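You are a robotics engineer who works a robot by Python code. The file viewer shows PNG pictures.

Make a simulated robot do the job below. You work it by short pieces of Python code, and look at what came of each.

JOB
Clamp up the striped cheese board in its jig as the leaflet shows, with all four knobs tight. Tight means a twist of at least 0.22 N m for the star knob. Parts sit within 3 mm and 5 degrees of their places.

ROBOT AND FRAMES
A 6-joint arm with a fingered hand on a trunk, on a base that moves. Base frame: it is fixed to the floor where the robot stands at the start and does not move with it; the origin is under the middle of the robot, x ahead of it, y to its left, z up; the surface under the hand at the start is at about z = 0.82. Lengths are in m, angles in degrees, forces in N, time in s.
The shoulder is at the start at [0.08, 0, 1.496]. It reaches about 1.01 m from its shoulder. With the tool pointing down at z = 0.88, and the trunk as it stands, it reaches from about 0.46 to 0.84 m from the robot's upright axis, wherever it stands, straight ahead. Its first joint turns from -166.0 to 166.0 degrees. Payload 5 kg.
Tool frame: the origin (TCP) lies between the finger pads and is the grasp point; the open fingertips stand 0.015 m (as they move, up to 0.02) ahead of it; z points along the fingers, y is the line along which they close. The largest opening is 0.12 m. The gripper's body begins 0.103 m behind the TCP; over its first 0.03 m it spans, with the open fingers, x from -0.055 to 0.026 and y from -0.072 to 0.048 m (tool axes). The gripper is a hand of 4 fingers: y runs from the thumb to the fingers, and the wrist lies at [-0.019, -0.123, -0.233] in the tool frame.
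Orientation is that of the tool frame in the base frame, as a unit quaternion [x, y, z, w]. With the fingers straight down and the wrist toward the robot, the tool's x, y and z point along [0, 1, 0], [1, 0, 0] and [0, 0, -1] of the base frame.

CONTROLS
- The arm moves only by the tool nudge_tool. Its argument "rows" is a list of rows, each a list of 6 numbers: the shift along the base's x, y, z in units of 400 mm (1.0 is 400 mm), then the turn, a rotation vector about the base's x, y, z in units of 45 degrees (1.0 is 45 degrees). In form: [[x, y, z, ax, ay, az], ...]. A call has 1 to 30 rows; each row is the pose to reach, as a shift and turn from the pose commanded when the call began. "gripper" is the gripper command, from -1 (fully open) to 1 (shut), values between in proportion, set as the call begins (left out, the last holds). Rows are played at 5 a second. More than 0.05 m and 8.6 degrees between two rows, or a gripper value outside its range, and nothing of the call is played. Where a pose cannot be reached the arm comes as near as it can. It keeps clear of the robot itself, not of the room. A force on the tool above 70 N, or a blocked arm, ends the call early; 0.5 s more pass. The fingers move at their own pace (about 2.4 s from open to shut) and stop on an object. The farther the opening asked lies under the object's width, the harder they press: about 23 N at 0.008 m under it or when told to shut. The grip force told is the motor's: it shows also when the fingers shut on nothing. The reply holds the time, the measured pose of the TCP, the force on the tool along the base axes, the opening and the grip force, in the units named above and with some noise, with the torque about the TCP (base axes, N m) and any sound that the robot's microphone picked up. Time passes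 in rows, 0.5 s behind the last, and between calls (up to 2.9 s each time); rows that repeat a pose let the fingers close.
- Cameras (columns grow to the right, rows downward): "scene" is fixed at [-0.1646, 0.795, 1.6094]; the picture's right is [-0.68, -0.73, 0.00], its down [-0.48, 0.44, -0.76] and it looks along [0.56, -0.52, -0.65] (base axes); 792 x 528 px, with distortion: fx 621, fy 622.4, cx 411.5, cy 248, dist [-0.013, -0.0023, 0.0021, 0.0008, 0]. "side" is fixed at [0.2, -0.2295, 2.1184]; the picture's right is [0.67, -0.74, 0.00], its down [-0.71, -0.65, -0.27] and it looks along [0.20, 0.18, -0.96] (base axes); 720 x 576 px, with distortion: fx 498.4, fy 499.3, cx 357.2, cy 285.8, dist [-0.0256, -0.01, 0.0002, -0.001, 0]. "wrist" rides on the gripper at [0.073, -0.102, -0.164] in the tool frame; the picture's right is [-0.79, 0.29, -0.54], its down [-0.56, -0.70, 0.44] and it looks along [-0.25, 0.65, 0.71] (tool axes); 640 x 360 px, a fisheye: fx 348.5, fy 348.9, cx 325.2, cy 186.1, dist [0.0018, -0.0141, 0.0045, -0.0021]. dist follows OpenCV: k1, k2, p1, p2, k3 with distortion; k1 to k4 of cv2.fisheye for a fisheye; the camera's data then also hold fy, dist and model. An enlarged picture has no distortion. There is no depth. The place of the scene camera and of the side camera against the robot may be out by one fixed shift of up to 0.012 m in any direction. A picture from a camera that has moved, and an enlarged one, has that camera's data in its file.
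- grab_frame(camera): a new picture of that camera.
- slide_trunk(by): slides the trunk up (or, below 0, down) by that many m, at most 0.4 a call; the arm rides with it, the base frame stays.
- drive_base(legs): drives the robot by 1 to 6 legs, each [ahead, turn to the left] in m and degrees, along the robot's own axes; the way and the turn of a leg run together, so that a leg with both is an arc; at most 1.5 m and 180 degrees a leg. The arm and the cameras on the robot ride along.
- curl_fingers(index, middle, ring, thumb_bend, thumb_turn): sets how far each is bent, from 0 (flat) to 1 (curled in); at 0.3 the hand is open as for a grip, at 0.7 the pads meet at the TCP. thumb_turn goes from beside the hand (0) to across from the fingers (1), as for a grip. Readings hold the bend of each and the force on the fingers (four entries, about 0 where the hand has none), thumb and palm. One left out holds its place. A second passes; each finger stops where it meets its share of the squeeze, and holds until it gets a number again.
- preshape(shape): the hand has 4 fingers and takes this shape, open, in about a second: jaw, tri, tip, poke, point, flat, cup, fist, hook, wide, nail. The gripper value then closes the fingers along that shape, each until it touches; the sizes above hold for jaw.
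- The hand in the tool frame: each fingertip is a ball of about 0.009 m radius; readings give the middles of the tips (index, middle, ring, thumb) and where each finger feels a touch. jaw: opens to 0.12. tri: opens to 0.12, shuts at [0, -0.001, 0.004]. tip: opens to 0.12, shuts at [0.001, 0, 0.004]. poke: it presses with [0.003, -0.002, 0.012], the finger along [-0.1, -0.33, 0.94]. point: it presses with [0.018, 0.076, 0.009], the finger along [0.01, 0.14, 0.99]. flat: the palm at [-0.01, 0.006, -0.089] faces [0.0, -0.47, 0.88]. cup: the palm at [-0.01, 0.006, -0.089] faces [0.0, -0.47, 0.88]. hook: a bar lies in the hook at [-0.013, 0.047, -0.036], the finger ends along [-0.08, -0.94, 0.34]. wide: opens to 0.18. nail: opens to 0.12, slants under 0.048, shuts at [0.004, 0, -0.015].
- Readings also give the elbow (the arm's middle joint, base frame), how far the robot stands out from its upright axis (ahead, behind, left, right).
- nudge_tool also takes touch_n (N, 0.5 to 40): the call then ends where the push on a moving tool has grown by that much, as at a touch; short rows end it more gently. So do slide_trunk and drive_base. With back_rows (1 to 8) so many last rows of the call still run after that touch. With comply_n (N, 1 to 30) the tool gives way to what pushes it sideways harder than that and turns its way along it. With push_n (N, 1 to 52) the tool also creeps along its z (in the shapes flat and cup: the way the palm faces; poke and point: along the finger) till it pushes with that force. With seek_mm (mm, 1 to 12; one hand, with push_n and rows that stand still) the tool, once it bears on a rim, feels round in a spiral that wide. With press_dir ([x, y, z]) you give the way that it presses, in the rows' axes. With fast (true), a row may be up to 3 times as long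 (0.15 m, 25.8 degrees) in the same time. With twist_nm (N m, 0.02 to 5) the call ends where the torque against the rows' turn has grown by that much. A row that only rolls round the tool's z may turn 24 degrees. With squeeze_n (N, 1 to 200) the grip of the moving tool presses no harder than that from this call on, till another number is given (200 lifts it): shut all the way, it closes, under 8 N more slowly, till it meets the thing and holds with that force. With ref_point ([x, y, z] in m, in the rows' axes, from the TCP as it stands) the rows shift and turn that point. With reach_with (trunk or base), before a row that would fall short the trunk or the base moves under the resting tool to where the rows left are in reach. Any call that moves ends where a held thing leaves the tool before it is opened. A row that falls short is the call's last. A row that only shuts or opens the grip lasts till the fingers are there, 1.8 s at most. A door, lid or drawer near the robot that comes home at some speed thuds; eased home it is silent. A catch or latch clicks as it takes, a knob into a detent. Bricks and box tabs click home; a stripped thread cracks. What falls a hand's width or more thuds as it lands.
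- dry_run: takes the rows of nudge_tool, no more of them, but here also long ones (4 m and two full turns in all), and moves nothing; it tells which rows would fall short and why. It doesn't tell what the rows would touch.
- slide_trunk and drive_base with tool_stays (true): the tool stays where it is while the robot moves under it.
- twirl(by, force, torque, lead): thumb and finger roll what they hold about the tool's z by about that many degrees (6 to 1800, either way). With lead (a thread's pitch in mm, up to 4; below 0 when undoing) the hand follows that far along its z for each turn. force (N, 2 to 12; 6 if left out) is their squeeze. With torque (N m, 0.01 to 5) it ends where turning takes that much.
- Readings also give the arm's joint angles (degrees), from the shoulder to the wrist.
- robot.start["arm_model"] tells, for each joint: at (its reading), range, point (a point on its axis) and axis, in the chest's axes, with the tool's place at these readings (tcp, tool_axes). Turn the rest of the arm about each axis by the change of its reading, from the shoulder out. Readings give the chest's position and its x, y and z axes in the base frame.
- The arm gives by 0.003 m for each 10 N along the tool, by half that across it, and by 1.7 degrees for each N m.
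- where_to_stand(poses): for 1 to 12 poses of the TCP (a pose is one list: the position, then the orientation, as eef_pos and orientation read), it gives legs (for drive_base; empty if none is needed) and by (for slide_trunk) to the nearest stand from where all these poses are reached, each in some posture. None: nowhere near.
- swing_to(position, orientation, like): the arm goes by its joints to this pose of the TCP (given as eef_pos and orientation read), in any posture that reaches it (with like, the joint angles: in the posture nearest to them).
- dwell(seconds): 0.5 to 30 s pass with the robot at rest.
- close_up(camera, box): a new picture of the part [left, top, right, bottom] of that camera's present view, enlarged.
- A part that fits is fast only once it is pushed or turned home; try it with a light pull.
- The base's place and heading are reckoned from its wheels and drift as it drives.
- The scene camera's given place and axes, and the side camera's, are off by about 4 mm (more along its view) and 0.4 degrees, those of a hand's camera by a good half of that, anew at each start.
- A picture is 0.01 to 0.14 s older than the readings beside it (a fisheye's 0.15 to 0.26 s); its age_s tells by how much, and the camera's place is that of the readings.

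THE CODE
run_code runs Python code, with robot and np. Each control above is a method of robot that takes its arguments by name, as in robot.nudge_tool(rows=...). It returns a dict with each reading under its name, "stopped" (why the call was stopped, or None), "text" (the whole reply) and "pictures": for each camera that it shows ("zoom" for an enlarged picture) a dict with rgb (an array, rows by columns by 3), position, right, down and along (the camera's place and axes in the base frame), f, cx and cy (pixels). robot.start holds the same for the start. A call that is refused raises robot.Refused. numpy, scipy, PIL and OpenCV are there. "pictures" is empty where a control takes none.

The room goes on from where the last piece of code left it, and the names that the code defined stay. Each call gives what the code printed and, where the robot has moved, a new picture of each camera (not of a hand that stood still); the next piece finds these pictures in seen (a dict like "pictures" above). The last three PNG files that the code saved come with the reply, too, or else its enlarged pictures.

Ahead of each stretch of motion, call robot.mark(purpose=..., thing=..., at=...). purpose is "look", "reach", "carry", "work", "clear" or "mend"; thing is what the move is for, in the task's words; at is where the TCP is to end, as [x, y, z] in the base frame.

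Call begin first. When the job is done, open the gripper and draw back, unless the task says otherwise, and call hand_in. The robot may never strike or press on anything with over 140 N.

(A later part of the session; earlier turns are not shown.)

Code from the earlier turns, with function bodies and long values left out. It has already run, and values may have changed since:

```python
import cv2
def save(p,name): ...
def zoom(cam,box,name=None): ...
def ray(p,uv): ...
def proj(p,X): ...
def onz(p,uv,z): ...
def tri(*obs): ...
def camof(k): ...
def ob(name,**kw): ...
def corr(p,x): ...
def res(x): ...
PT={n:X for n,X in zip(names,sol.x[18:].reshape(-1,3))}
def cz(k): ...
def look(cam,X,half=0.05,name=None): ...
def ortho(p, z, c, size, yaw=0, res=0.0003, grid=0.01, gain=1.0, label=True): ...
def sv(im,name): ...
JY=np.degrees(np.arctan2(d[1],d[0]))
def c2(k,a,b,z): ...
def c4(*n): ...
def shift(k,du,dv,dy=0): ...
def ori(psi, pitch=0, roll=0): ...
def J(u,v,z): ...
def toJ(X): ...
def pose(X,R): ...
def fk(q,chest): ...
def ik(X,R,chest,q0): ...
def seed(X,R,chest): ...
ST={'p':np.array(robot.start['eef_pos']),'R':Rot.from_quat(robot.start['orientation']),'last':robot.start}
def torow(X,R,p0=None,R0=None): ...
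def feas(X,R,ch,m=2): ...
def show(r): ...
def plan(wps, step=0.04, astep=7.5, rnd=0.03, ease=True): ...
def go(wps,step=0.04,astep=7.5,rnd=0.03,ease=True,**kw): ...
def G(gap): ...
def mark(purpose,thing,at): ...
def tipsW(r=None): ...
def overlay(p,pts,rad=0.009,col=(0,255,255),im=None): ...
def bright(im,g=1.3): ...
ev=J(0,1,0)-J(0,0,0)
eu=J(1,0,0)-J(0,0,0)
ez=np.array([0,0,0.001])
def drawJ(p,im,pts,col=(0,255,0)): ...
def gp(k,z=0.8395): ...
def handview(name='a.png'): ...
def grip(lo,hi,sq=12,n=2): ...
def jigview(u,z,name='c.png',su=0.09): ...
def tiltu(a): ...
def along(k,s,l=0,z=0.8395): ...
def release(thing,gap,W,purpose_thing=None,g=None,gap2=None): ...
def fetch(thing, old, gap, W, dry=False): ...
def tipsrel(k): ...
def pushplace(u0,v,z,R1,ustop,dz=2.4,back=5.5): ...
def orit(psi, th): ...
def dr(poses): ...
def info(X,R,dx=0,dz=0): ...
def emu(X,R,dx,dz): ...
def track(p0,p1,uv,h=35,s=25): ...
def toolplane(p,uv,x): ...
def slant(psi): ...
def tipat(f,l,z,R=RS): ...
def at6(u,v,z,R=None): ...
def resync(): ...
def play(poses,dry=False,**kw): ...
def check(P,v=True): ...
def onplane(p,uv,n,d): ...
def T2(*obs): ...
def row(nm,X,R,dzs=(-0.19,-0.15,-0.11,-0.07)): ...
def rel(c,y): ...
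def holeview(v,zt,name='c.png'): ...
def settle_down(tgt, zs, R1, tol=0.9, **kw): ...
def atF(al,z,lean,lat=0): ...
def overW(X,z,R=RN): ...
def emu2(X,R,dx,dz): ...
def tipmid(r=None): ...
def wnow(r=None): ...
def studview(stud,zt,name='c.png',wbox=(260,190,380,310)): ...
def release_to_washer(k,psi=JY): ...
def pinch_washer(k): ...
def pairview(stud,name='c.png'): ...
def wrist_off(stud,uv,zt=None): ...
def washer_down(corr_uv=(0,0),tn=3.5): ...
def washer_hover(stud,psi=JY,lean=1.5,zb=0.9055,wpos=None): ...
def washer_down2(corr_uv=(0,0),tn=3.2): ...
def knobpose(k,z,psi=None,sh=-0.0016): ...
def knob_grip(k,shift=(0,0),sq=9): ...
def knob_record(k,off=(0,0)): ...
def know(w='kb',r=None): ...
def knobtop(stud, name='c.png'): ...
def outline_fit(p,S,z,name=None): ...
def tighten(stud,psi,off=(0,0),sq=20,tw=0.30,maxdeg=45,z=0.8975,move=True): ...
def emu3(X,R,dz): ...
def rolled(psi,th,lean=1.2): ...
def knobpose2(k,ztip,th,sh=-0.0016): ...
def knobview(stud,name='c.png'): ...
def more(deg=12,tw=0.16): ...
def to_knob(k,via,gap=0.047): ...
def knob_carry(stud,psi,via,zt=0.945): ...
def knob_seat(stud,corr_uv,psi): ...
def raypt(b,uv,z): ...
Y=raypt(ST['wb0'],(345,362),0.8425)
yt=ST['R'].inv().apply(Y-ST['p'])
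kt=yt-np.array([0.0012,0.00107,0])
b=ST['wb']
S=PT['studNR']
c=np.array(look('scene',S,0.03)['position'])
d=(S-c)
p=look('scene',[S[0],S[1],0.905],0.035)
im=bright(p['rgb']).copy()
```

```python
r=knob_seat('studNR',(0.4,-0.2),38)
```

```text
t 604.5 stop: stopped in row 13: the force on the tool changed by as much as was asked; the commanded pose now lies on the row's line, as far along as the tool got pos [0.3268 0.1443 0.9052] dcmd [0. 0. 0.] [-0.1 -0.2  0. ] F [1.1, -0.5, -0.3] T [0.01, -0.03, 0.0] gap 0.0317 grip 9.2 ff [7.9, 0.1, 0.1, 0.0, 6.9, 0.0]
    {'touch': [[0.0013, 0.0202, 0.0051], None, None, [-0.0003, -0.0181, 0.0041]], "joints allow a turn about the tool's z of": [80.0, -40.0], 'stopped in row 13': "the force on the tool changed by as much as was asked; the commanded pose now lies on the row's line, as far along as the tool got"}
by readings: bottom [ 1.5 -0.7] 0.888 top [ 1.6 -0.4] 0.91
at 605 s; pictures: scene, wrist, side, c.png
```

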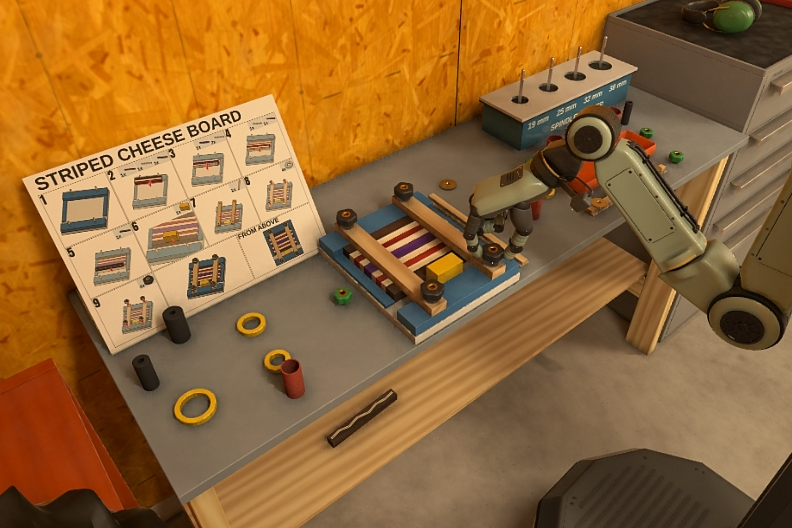

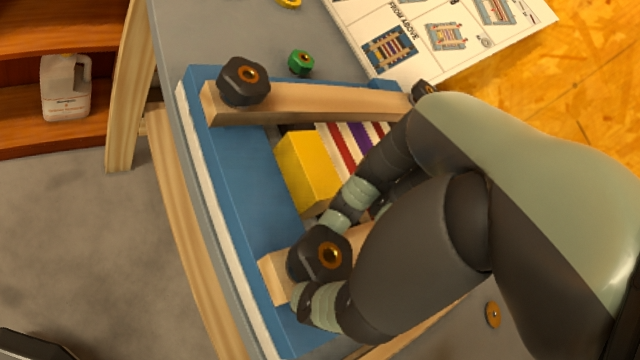

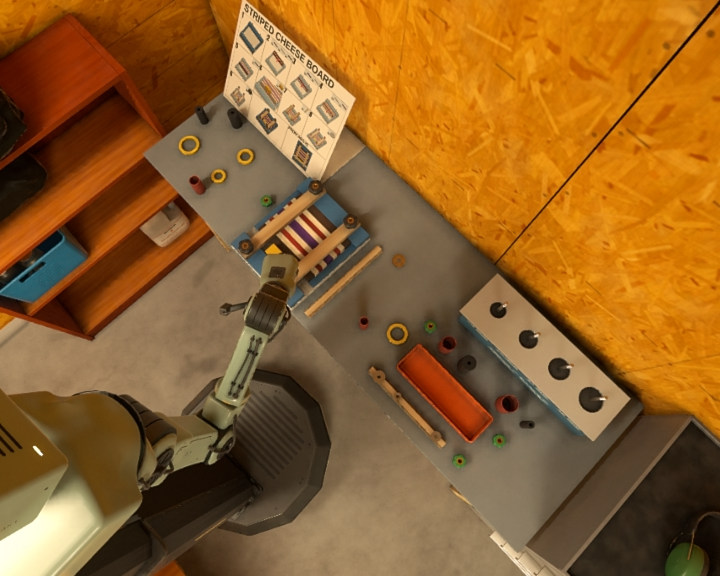

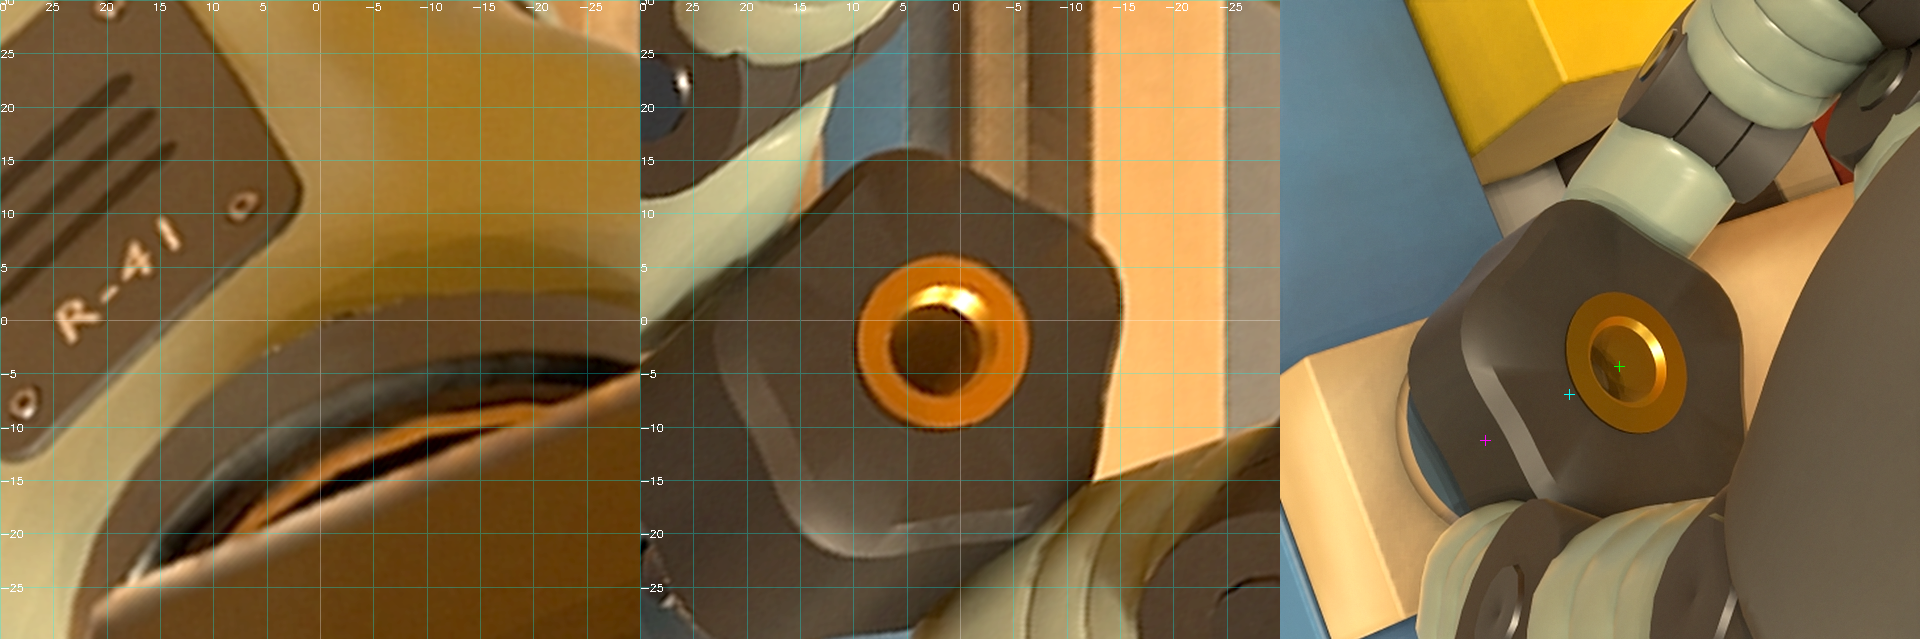

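```python
resync();p0=ST['p'].copy();R0=ST['R']
c=p0+R0.apply([-0.0014,0,0])
mark('work','star knob',c-ez*5.5)
r=play([(c,R0)])
r=robot.twirl(by=1150,lead=1.9,force=6,torque=0.10);show(r);resync()
knobtop('studNR')
```

```text
t 604.9 stop: None pos [0.327  0.1442 0.9051] dcmd [-0.7  1.  -0.1] [0.2 0.1 0. ] F [0.7, -1.3, -0.1] T [0.05, -0.04, 0.06] gap 0.0317 grip 9.3 ff [7.7, 0.0, 0.0, 0.1, 7.3, 0.1]
    {'touch': [[0.0013, 0.0186, 0.0043], None, None, [0.0003, -0.0183, 0.0038]], "joints allow a turn about the tool's z of": [80.0, -40.0]}
t 656.5 stop: the twist at the wrist rose to the torque asked for pos [0.3269 0.1428 0.8982] dcmd [-0.8 -0.4 -7. ] [-0.1  0.2 -0.2] F [-0.2, 0.2, -0.2] T [0.0, -0.02, -0.02] gap 0.043 grip 0.1 ff [0.0, 0.1, 0.0, 0.0, 0.1, 0.0]
    {'fingers rolled': 1046.0, 'strokes': 26}
at 656 s; pictures: scene, wrist, side, c.png
```

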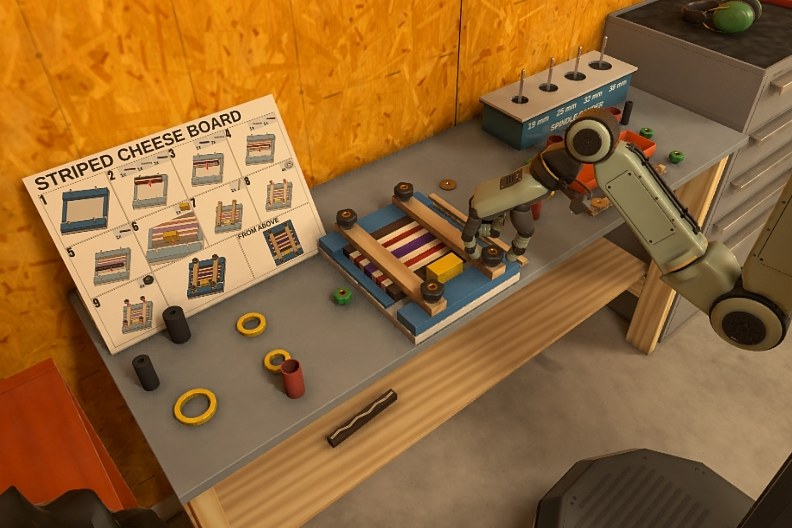

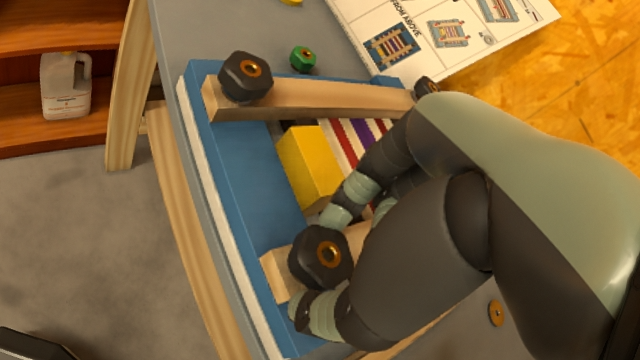

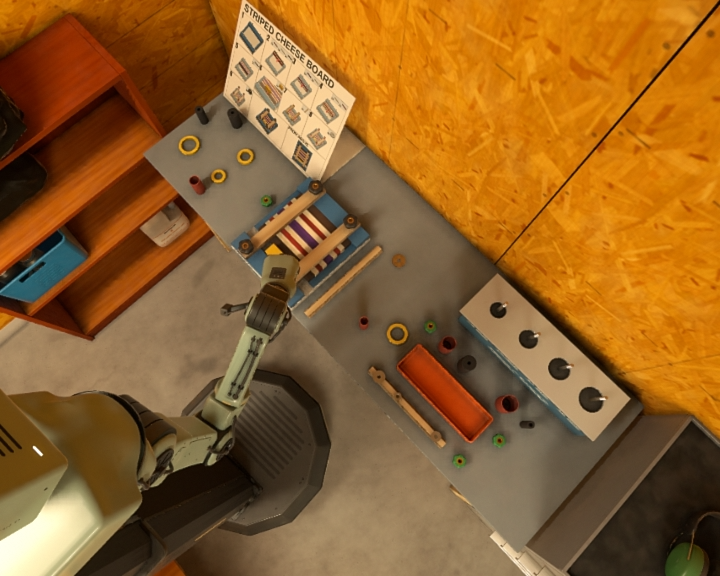

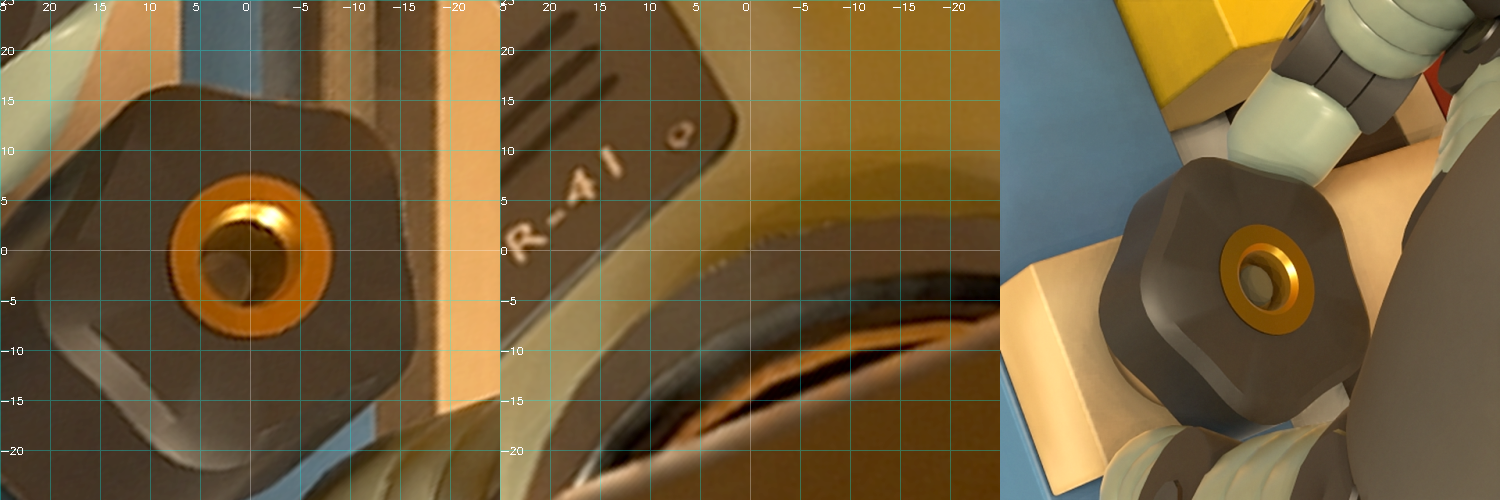

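```python
r=tighten('studNR',38,maxdeg=60,move=False,tw=0.31)
print(r['wrist_torque'],r['contact_force'])
knobtop('studNR')
```

```text
t 657.5 stop: None pos [0.3274 0.1429 0.8978] dcmd [ 0.5  0.1 -0.4] [0.  0.1 0.2] F [2.1, -0.5, -0.3] T [0.0, 0.0, -0.07] gap 0.0343 grip 20.0 ff [18.5, 0.0, 0.0, 0.1, 17.3, 0.0]
    {'mean force': [0.75, 0.31, 0.23], 'touch': [[0.0018, 0.02, 0.0055], None, None, [0.0002, -0.0189, 0.0035]], "joints allow a turn about the tool's z of": [80.0, -40.0]}
t 659.8 stop: stopped in row 7: the torque grew by the amount asked; the commanded pose is now the measured one pos [0.3262 0.1452 0.8977] dcmd [0. 0. 0.] [0. 0. 0.] F [0.5, -1.2, -0.5] T [0.01, 0.02, 0.26] gap 0.0323 grip 20.6 ff [18.3, 0.0, 0.1, 0.0, 18.1, 0.0]
    {'touch': [[0.0013, 0.0186, 0.0044], None, None, [-0.0046, -0.0182, 0.0035]], "joints allow a turn about the tool's z of": [60.0, -60.0], 'stopped in row 7': 'the torque grew by the amount asked; the commanded pose is now the measured one'}
turned -16.5 tips [[1.3, 24.2, 4.0], [-4.6, -24.8, 2.8]]
[0.01, 0.02, 0.26] [0.5, -1.2, -0.5]
at 660 s; pictures: scene, wrist, side, c.png
```

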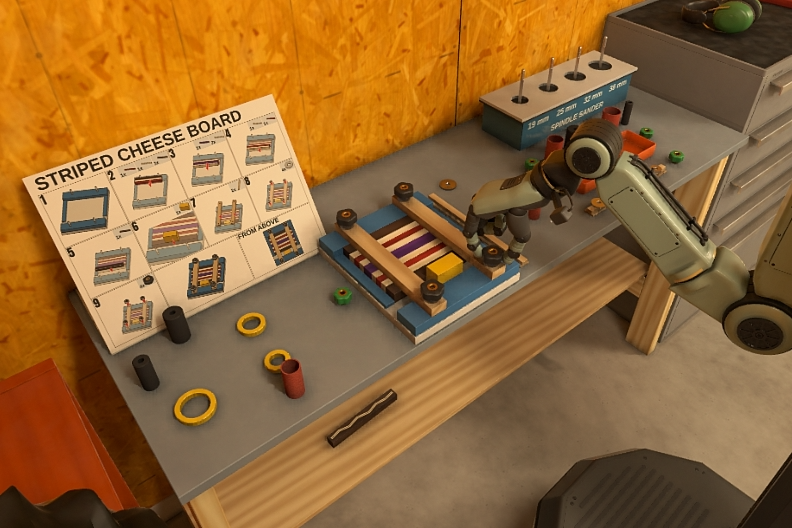

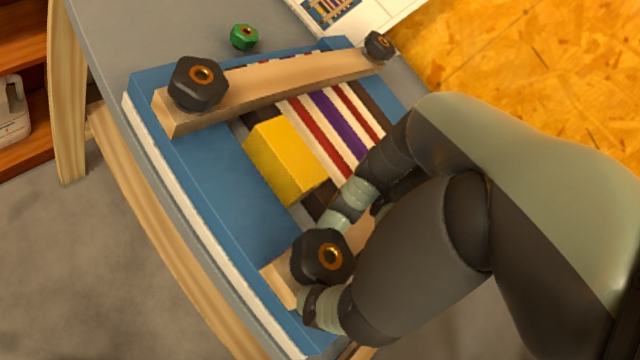

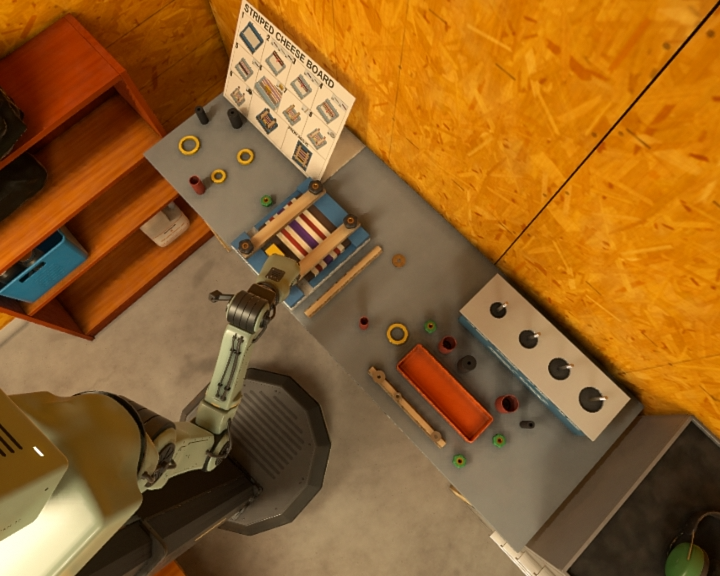

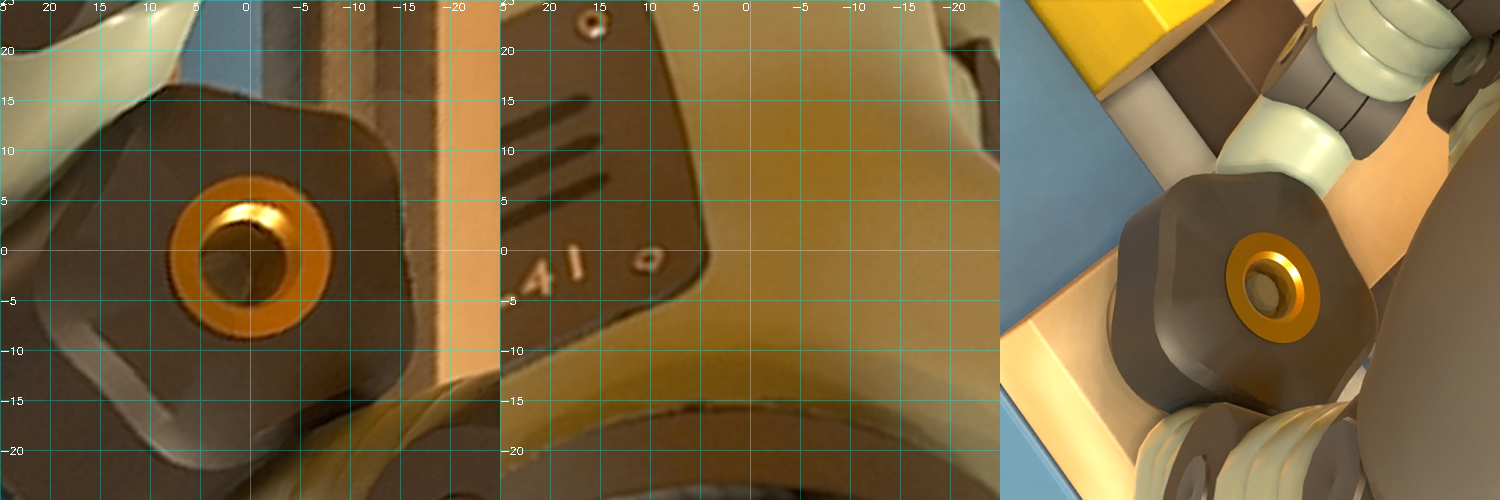

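```python
r=more(18,0.13)
print(r['wrist_torque'],r['contact_force'])
knobtop('studNR')
```

```text
t 661.9 stop: stopped in row 7: the torque grew by the amount asked; the commanded pose is now the measured one pos [0.3259 0.1455 0.8979] dcmd [0. 0. 0.] [0. 0. 0.] F [0.0, -1.8, -0.4] T [0.02, -0.02, 0.42] gap 0.031 grip 19.9 ff [18.4, 0.1, 0.0, 0.1, 18.5, 0.1]
    {'touch': [[0.0008, 0.0184, 0.0053], None, None, [-0.0012, -0.0181, 0.0025]], "joints allow a turn about the tool's z of": [40.0, -80.0], 'stopped in row 7': 'the torque grew by the amount asked; the commanded pose is now the measured one'}
turned -16.7 tips [[0.5, 24.8, 4.8], [-0.3, -25.0, 2.4]]
[0.02, -0.02, 0.42] [0.0, -1.8, -0.4]
at 662 s; pictures: scene, wrist, side, c.png
```

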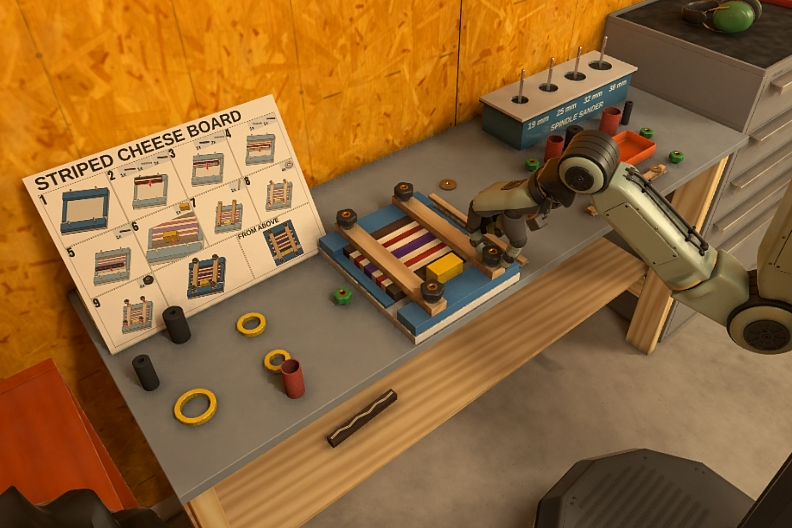

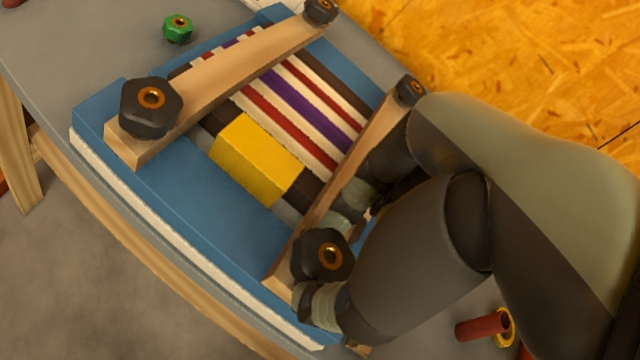

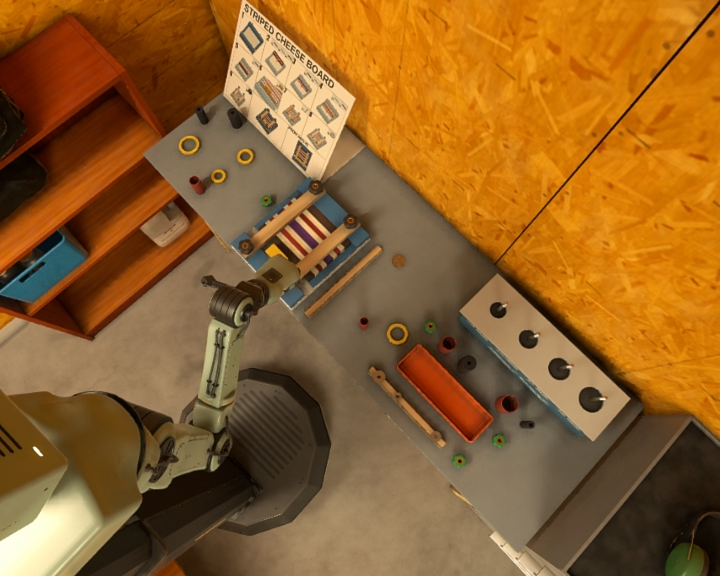

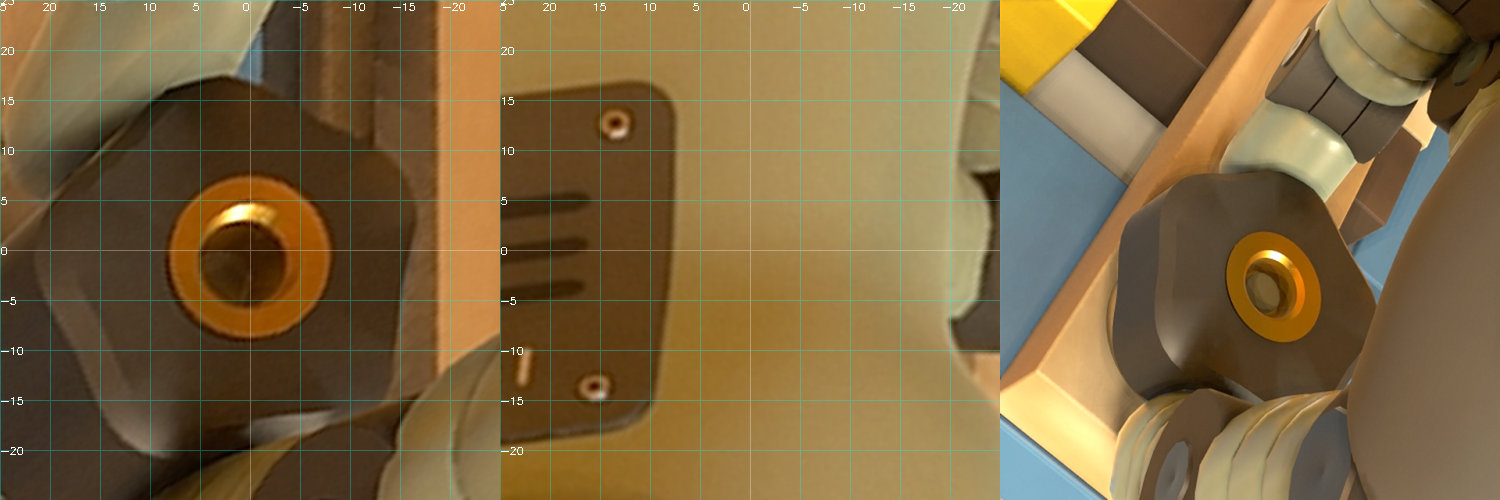

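```python
resync();p0=ST['p'].copy();R0=ST['R']
end=np.array([0.36,-0.07,1.02])
P=plan([(p0+ez*45,R0),(end,ori(0))],rnd=0.025,step=0.04)
check(P);t=dr(P);print(t)
if t.startswith('every'):
    mark('clear','star knob',end)
    r=play([(p0,R0)]*2,gripper=G(0.05))
    r=play(P,gripper=-1)
```

```text
rows 8 elbow j 138..145 wrist 118 err 0.0 elbow x rel 0.079 z 0.947
would fall short: row 7, 8 (row 7: joint 3, 5 at its end (1 is at the shoulder); short by 0.01 m and 0.0 degrees; the last pose is in reach with the trunk moved by 0.05 m; with reach_with the robot looks for a place from which the rows are in reach)
at 662 s; pictures: scene, wrist, side
```

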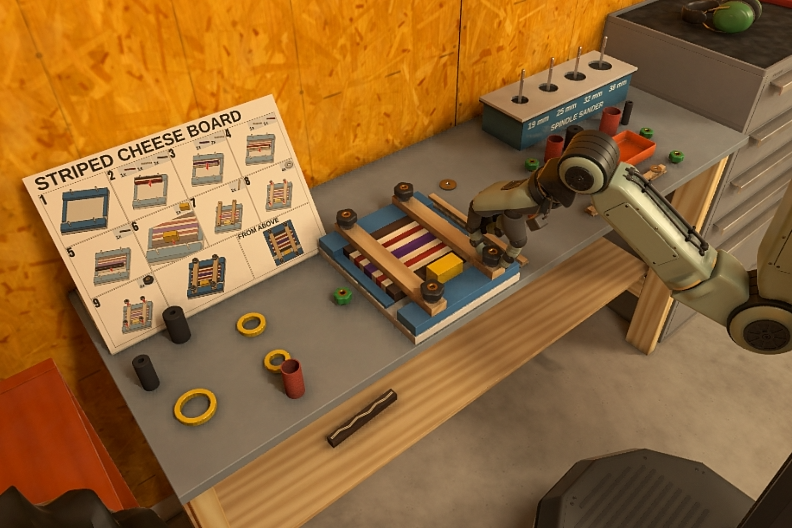

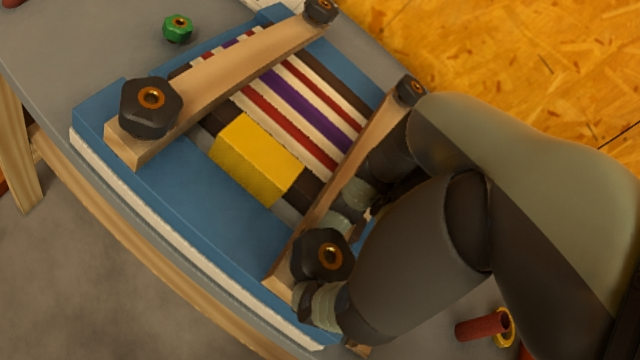

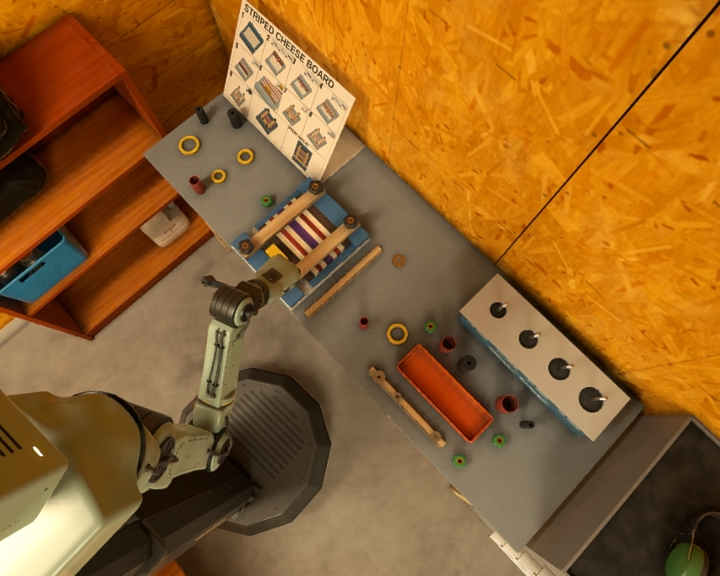

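```python
resync();p0=ST['p'].copy();R0=ST['R']
done=False
for end,Re in ((np.array([0.43,-0.07,1.02]),ori(0)),(np.array([0.44,-0.08,1.0]),ori(0)),(np.array([0.46,-0.08,1.0]),orit(0,10))):
    P=plan([(p0+ez*42,R0),(end,Re)],rnd=0.02,step=0.04)
    check(P);t=dr(P);print(end,t)
    if t.startswith('every'): done=True;break
if done:
    mark('clear','star knob',end)
    r=play([(p0,R0)]*2,gripper=G(0.05))
    r=play(P,gripper=-1)
```

```text
rows 9 elbow j 132..141 wrist 113 err 0.0 elbow x rel 0.078 z 0.947
[ 0.43 -0.07  1.02] every row is in reach
t 663.6 stop: None pos [0.326  0.1457 0.8979] dcmd [0.1 0.2 0. ] [-0.   0.2 -0.8] F [-0.1, -0.2, -0.2] T [0.0, -0.04, 0.03] gap 0.0501 grip 0.1 ff [0.0, 0.0, 0.1, 0.0, 0.1, 0.1]
    {'mean force': [0.13, -0.1, 0.41], "joints allow a turn about the tool's z of": [40.0, -80.0]}
t 665.9 stop: None pos [ 0.4324 -0.0709  1.0196] dcmd [ 2.4 -0.9 -0.4] [-0.2  0.1 -0.8] F [0.4, 0.5, 0.1] T [-0.01, 0.03, 0.01] gap 0.115 grip 0.2 ff [0.0, 0.1, 0.0, 0.1, 0.0, 0.1]
    {"joints allow a turn about the tool's z of": [30.0, -20.0]}
at 666 s; pictures: scene, wrist, side
```

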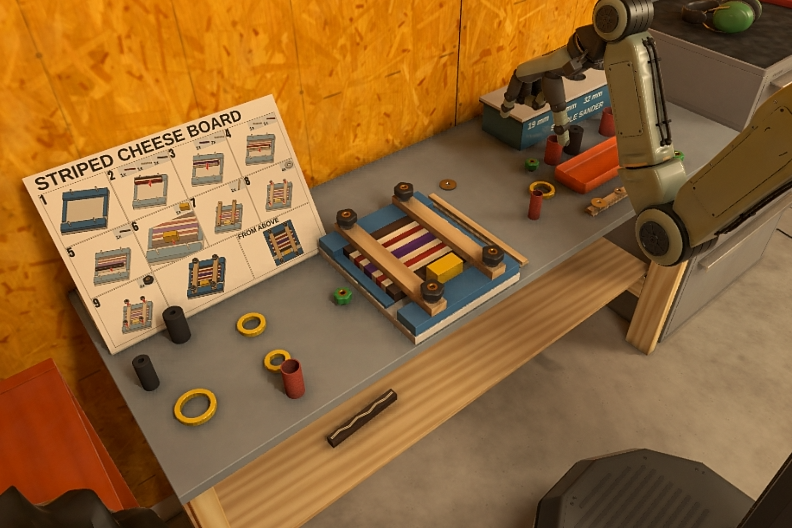

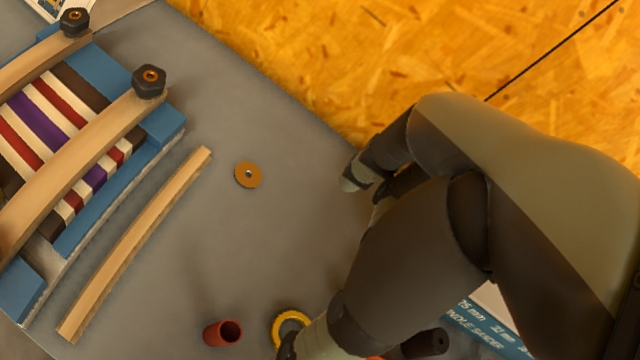

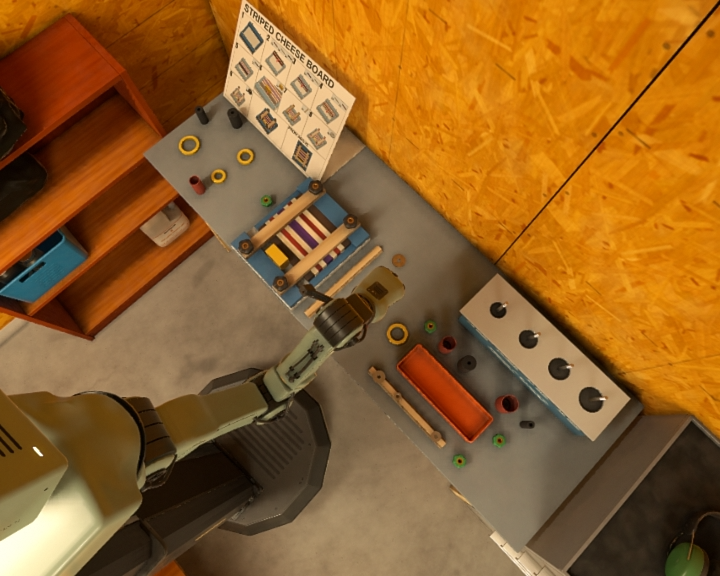

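```python
a=zoom('scene',[310,170,540,345]);sv(bright(a['rgb']),'a.png')
l1=zoom('scene',[175,205,315,305]);l2=zoom('scene',[20,90,325,355])
h=min(l1['rgb'].shape[0],l2['rgb'].shape[0])
sv(np.hstack([bright(l1['rgb'])[:h],bright(l2['rgb'])[:h]]),'b.png')
c=J(0,0,0.84)
p=look('side',c,0.19)
o=ortho(p,0.8405,c,(0.36,0.30),JY,res=0.36/1000,gain=1.5,grid=0.02)
sv(o,'c.png')
```

```text
at 666 s; pictures: a.png, b.png, c.png
```

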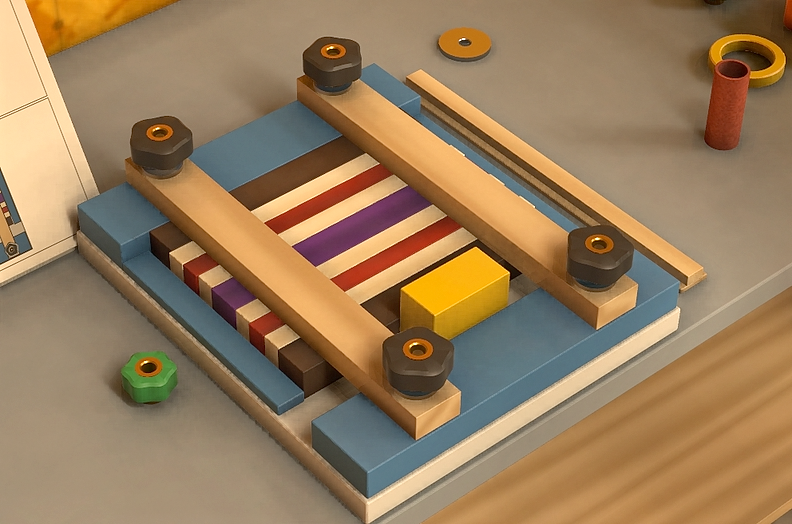

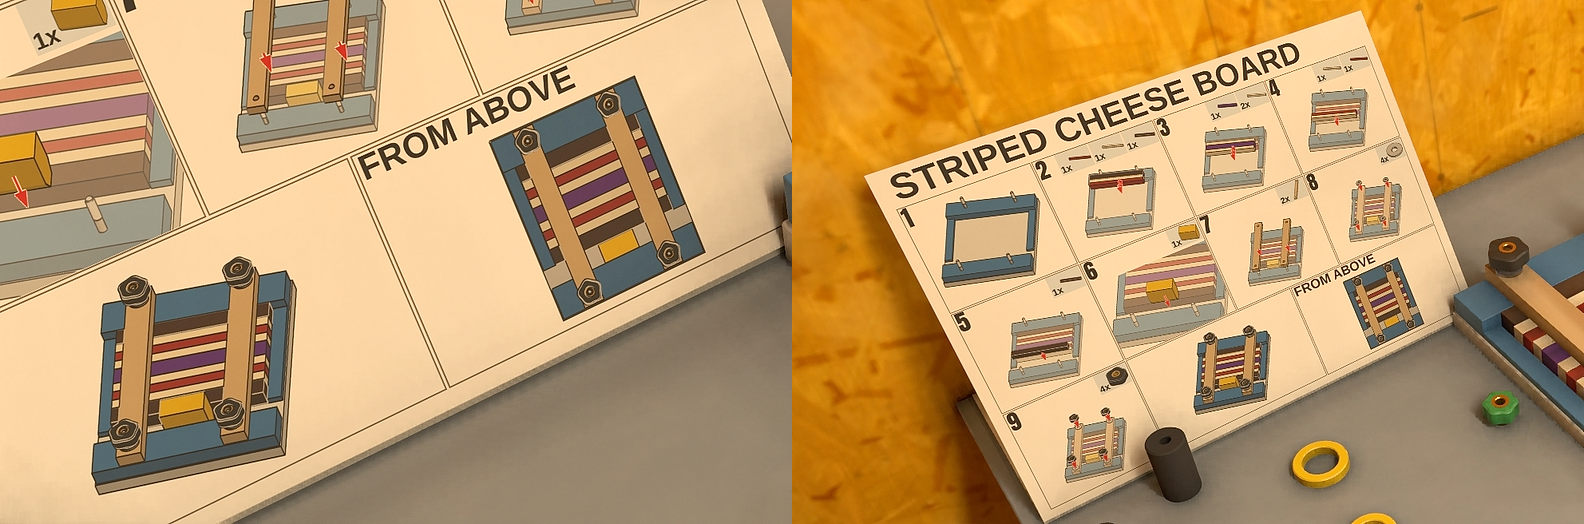

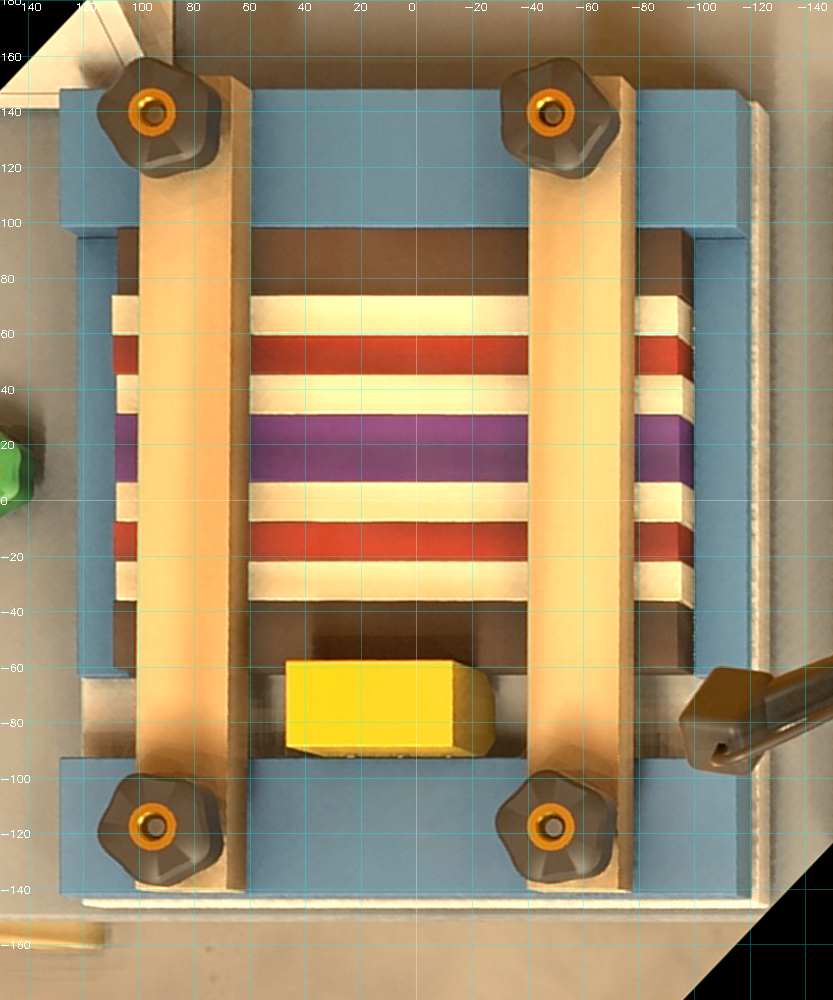

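```python
ims=[]
for s in ('studFL','studFR','studNL','studNR'):
    S=PT[s];row=[]
    for cam in ('scene','side'):
        row.append(ortho(look(cam,[S[0],S[1],0.897],0.04),0.9025,S,(0.07,0.07),JY,res=0.07/400,gain=1.4,grid=0.005)[:399,:399])
    ims.append(np.vstack(row))
sv(np.hstack(ims),'a.png')
W=J(-78,1,0.86)
pa=look('scene',W,0.05);pb=look('side',W,0.05)
h=min(pa['rgb'].shape[0],pb['rgb'].shape[0])
sv(np.hstack([bright(pa['rgb'])[:h],bright(pb['rgb'])[:h]]),'b.png');print(pa['rgb'].shape,pb['rgb'].shape)
a=zoom('wrist',[0,20,220,330]);sv(bright(a['rgb']),'c.png')
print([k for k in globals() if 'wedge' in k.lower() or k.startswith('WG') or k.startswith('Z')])
```

```text
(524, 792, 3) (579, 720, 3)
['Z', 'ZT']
at 666 s; pictures: a.png, b.png, c.png
```

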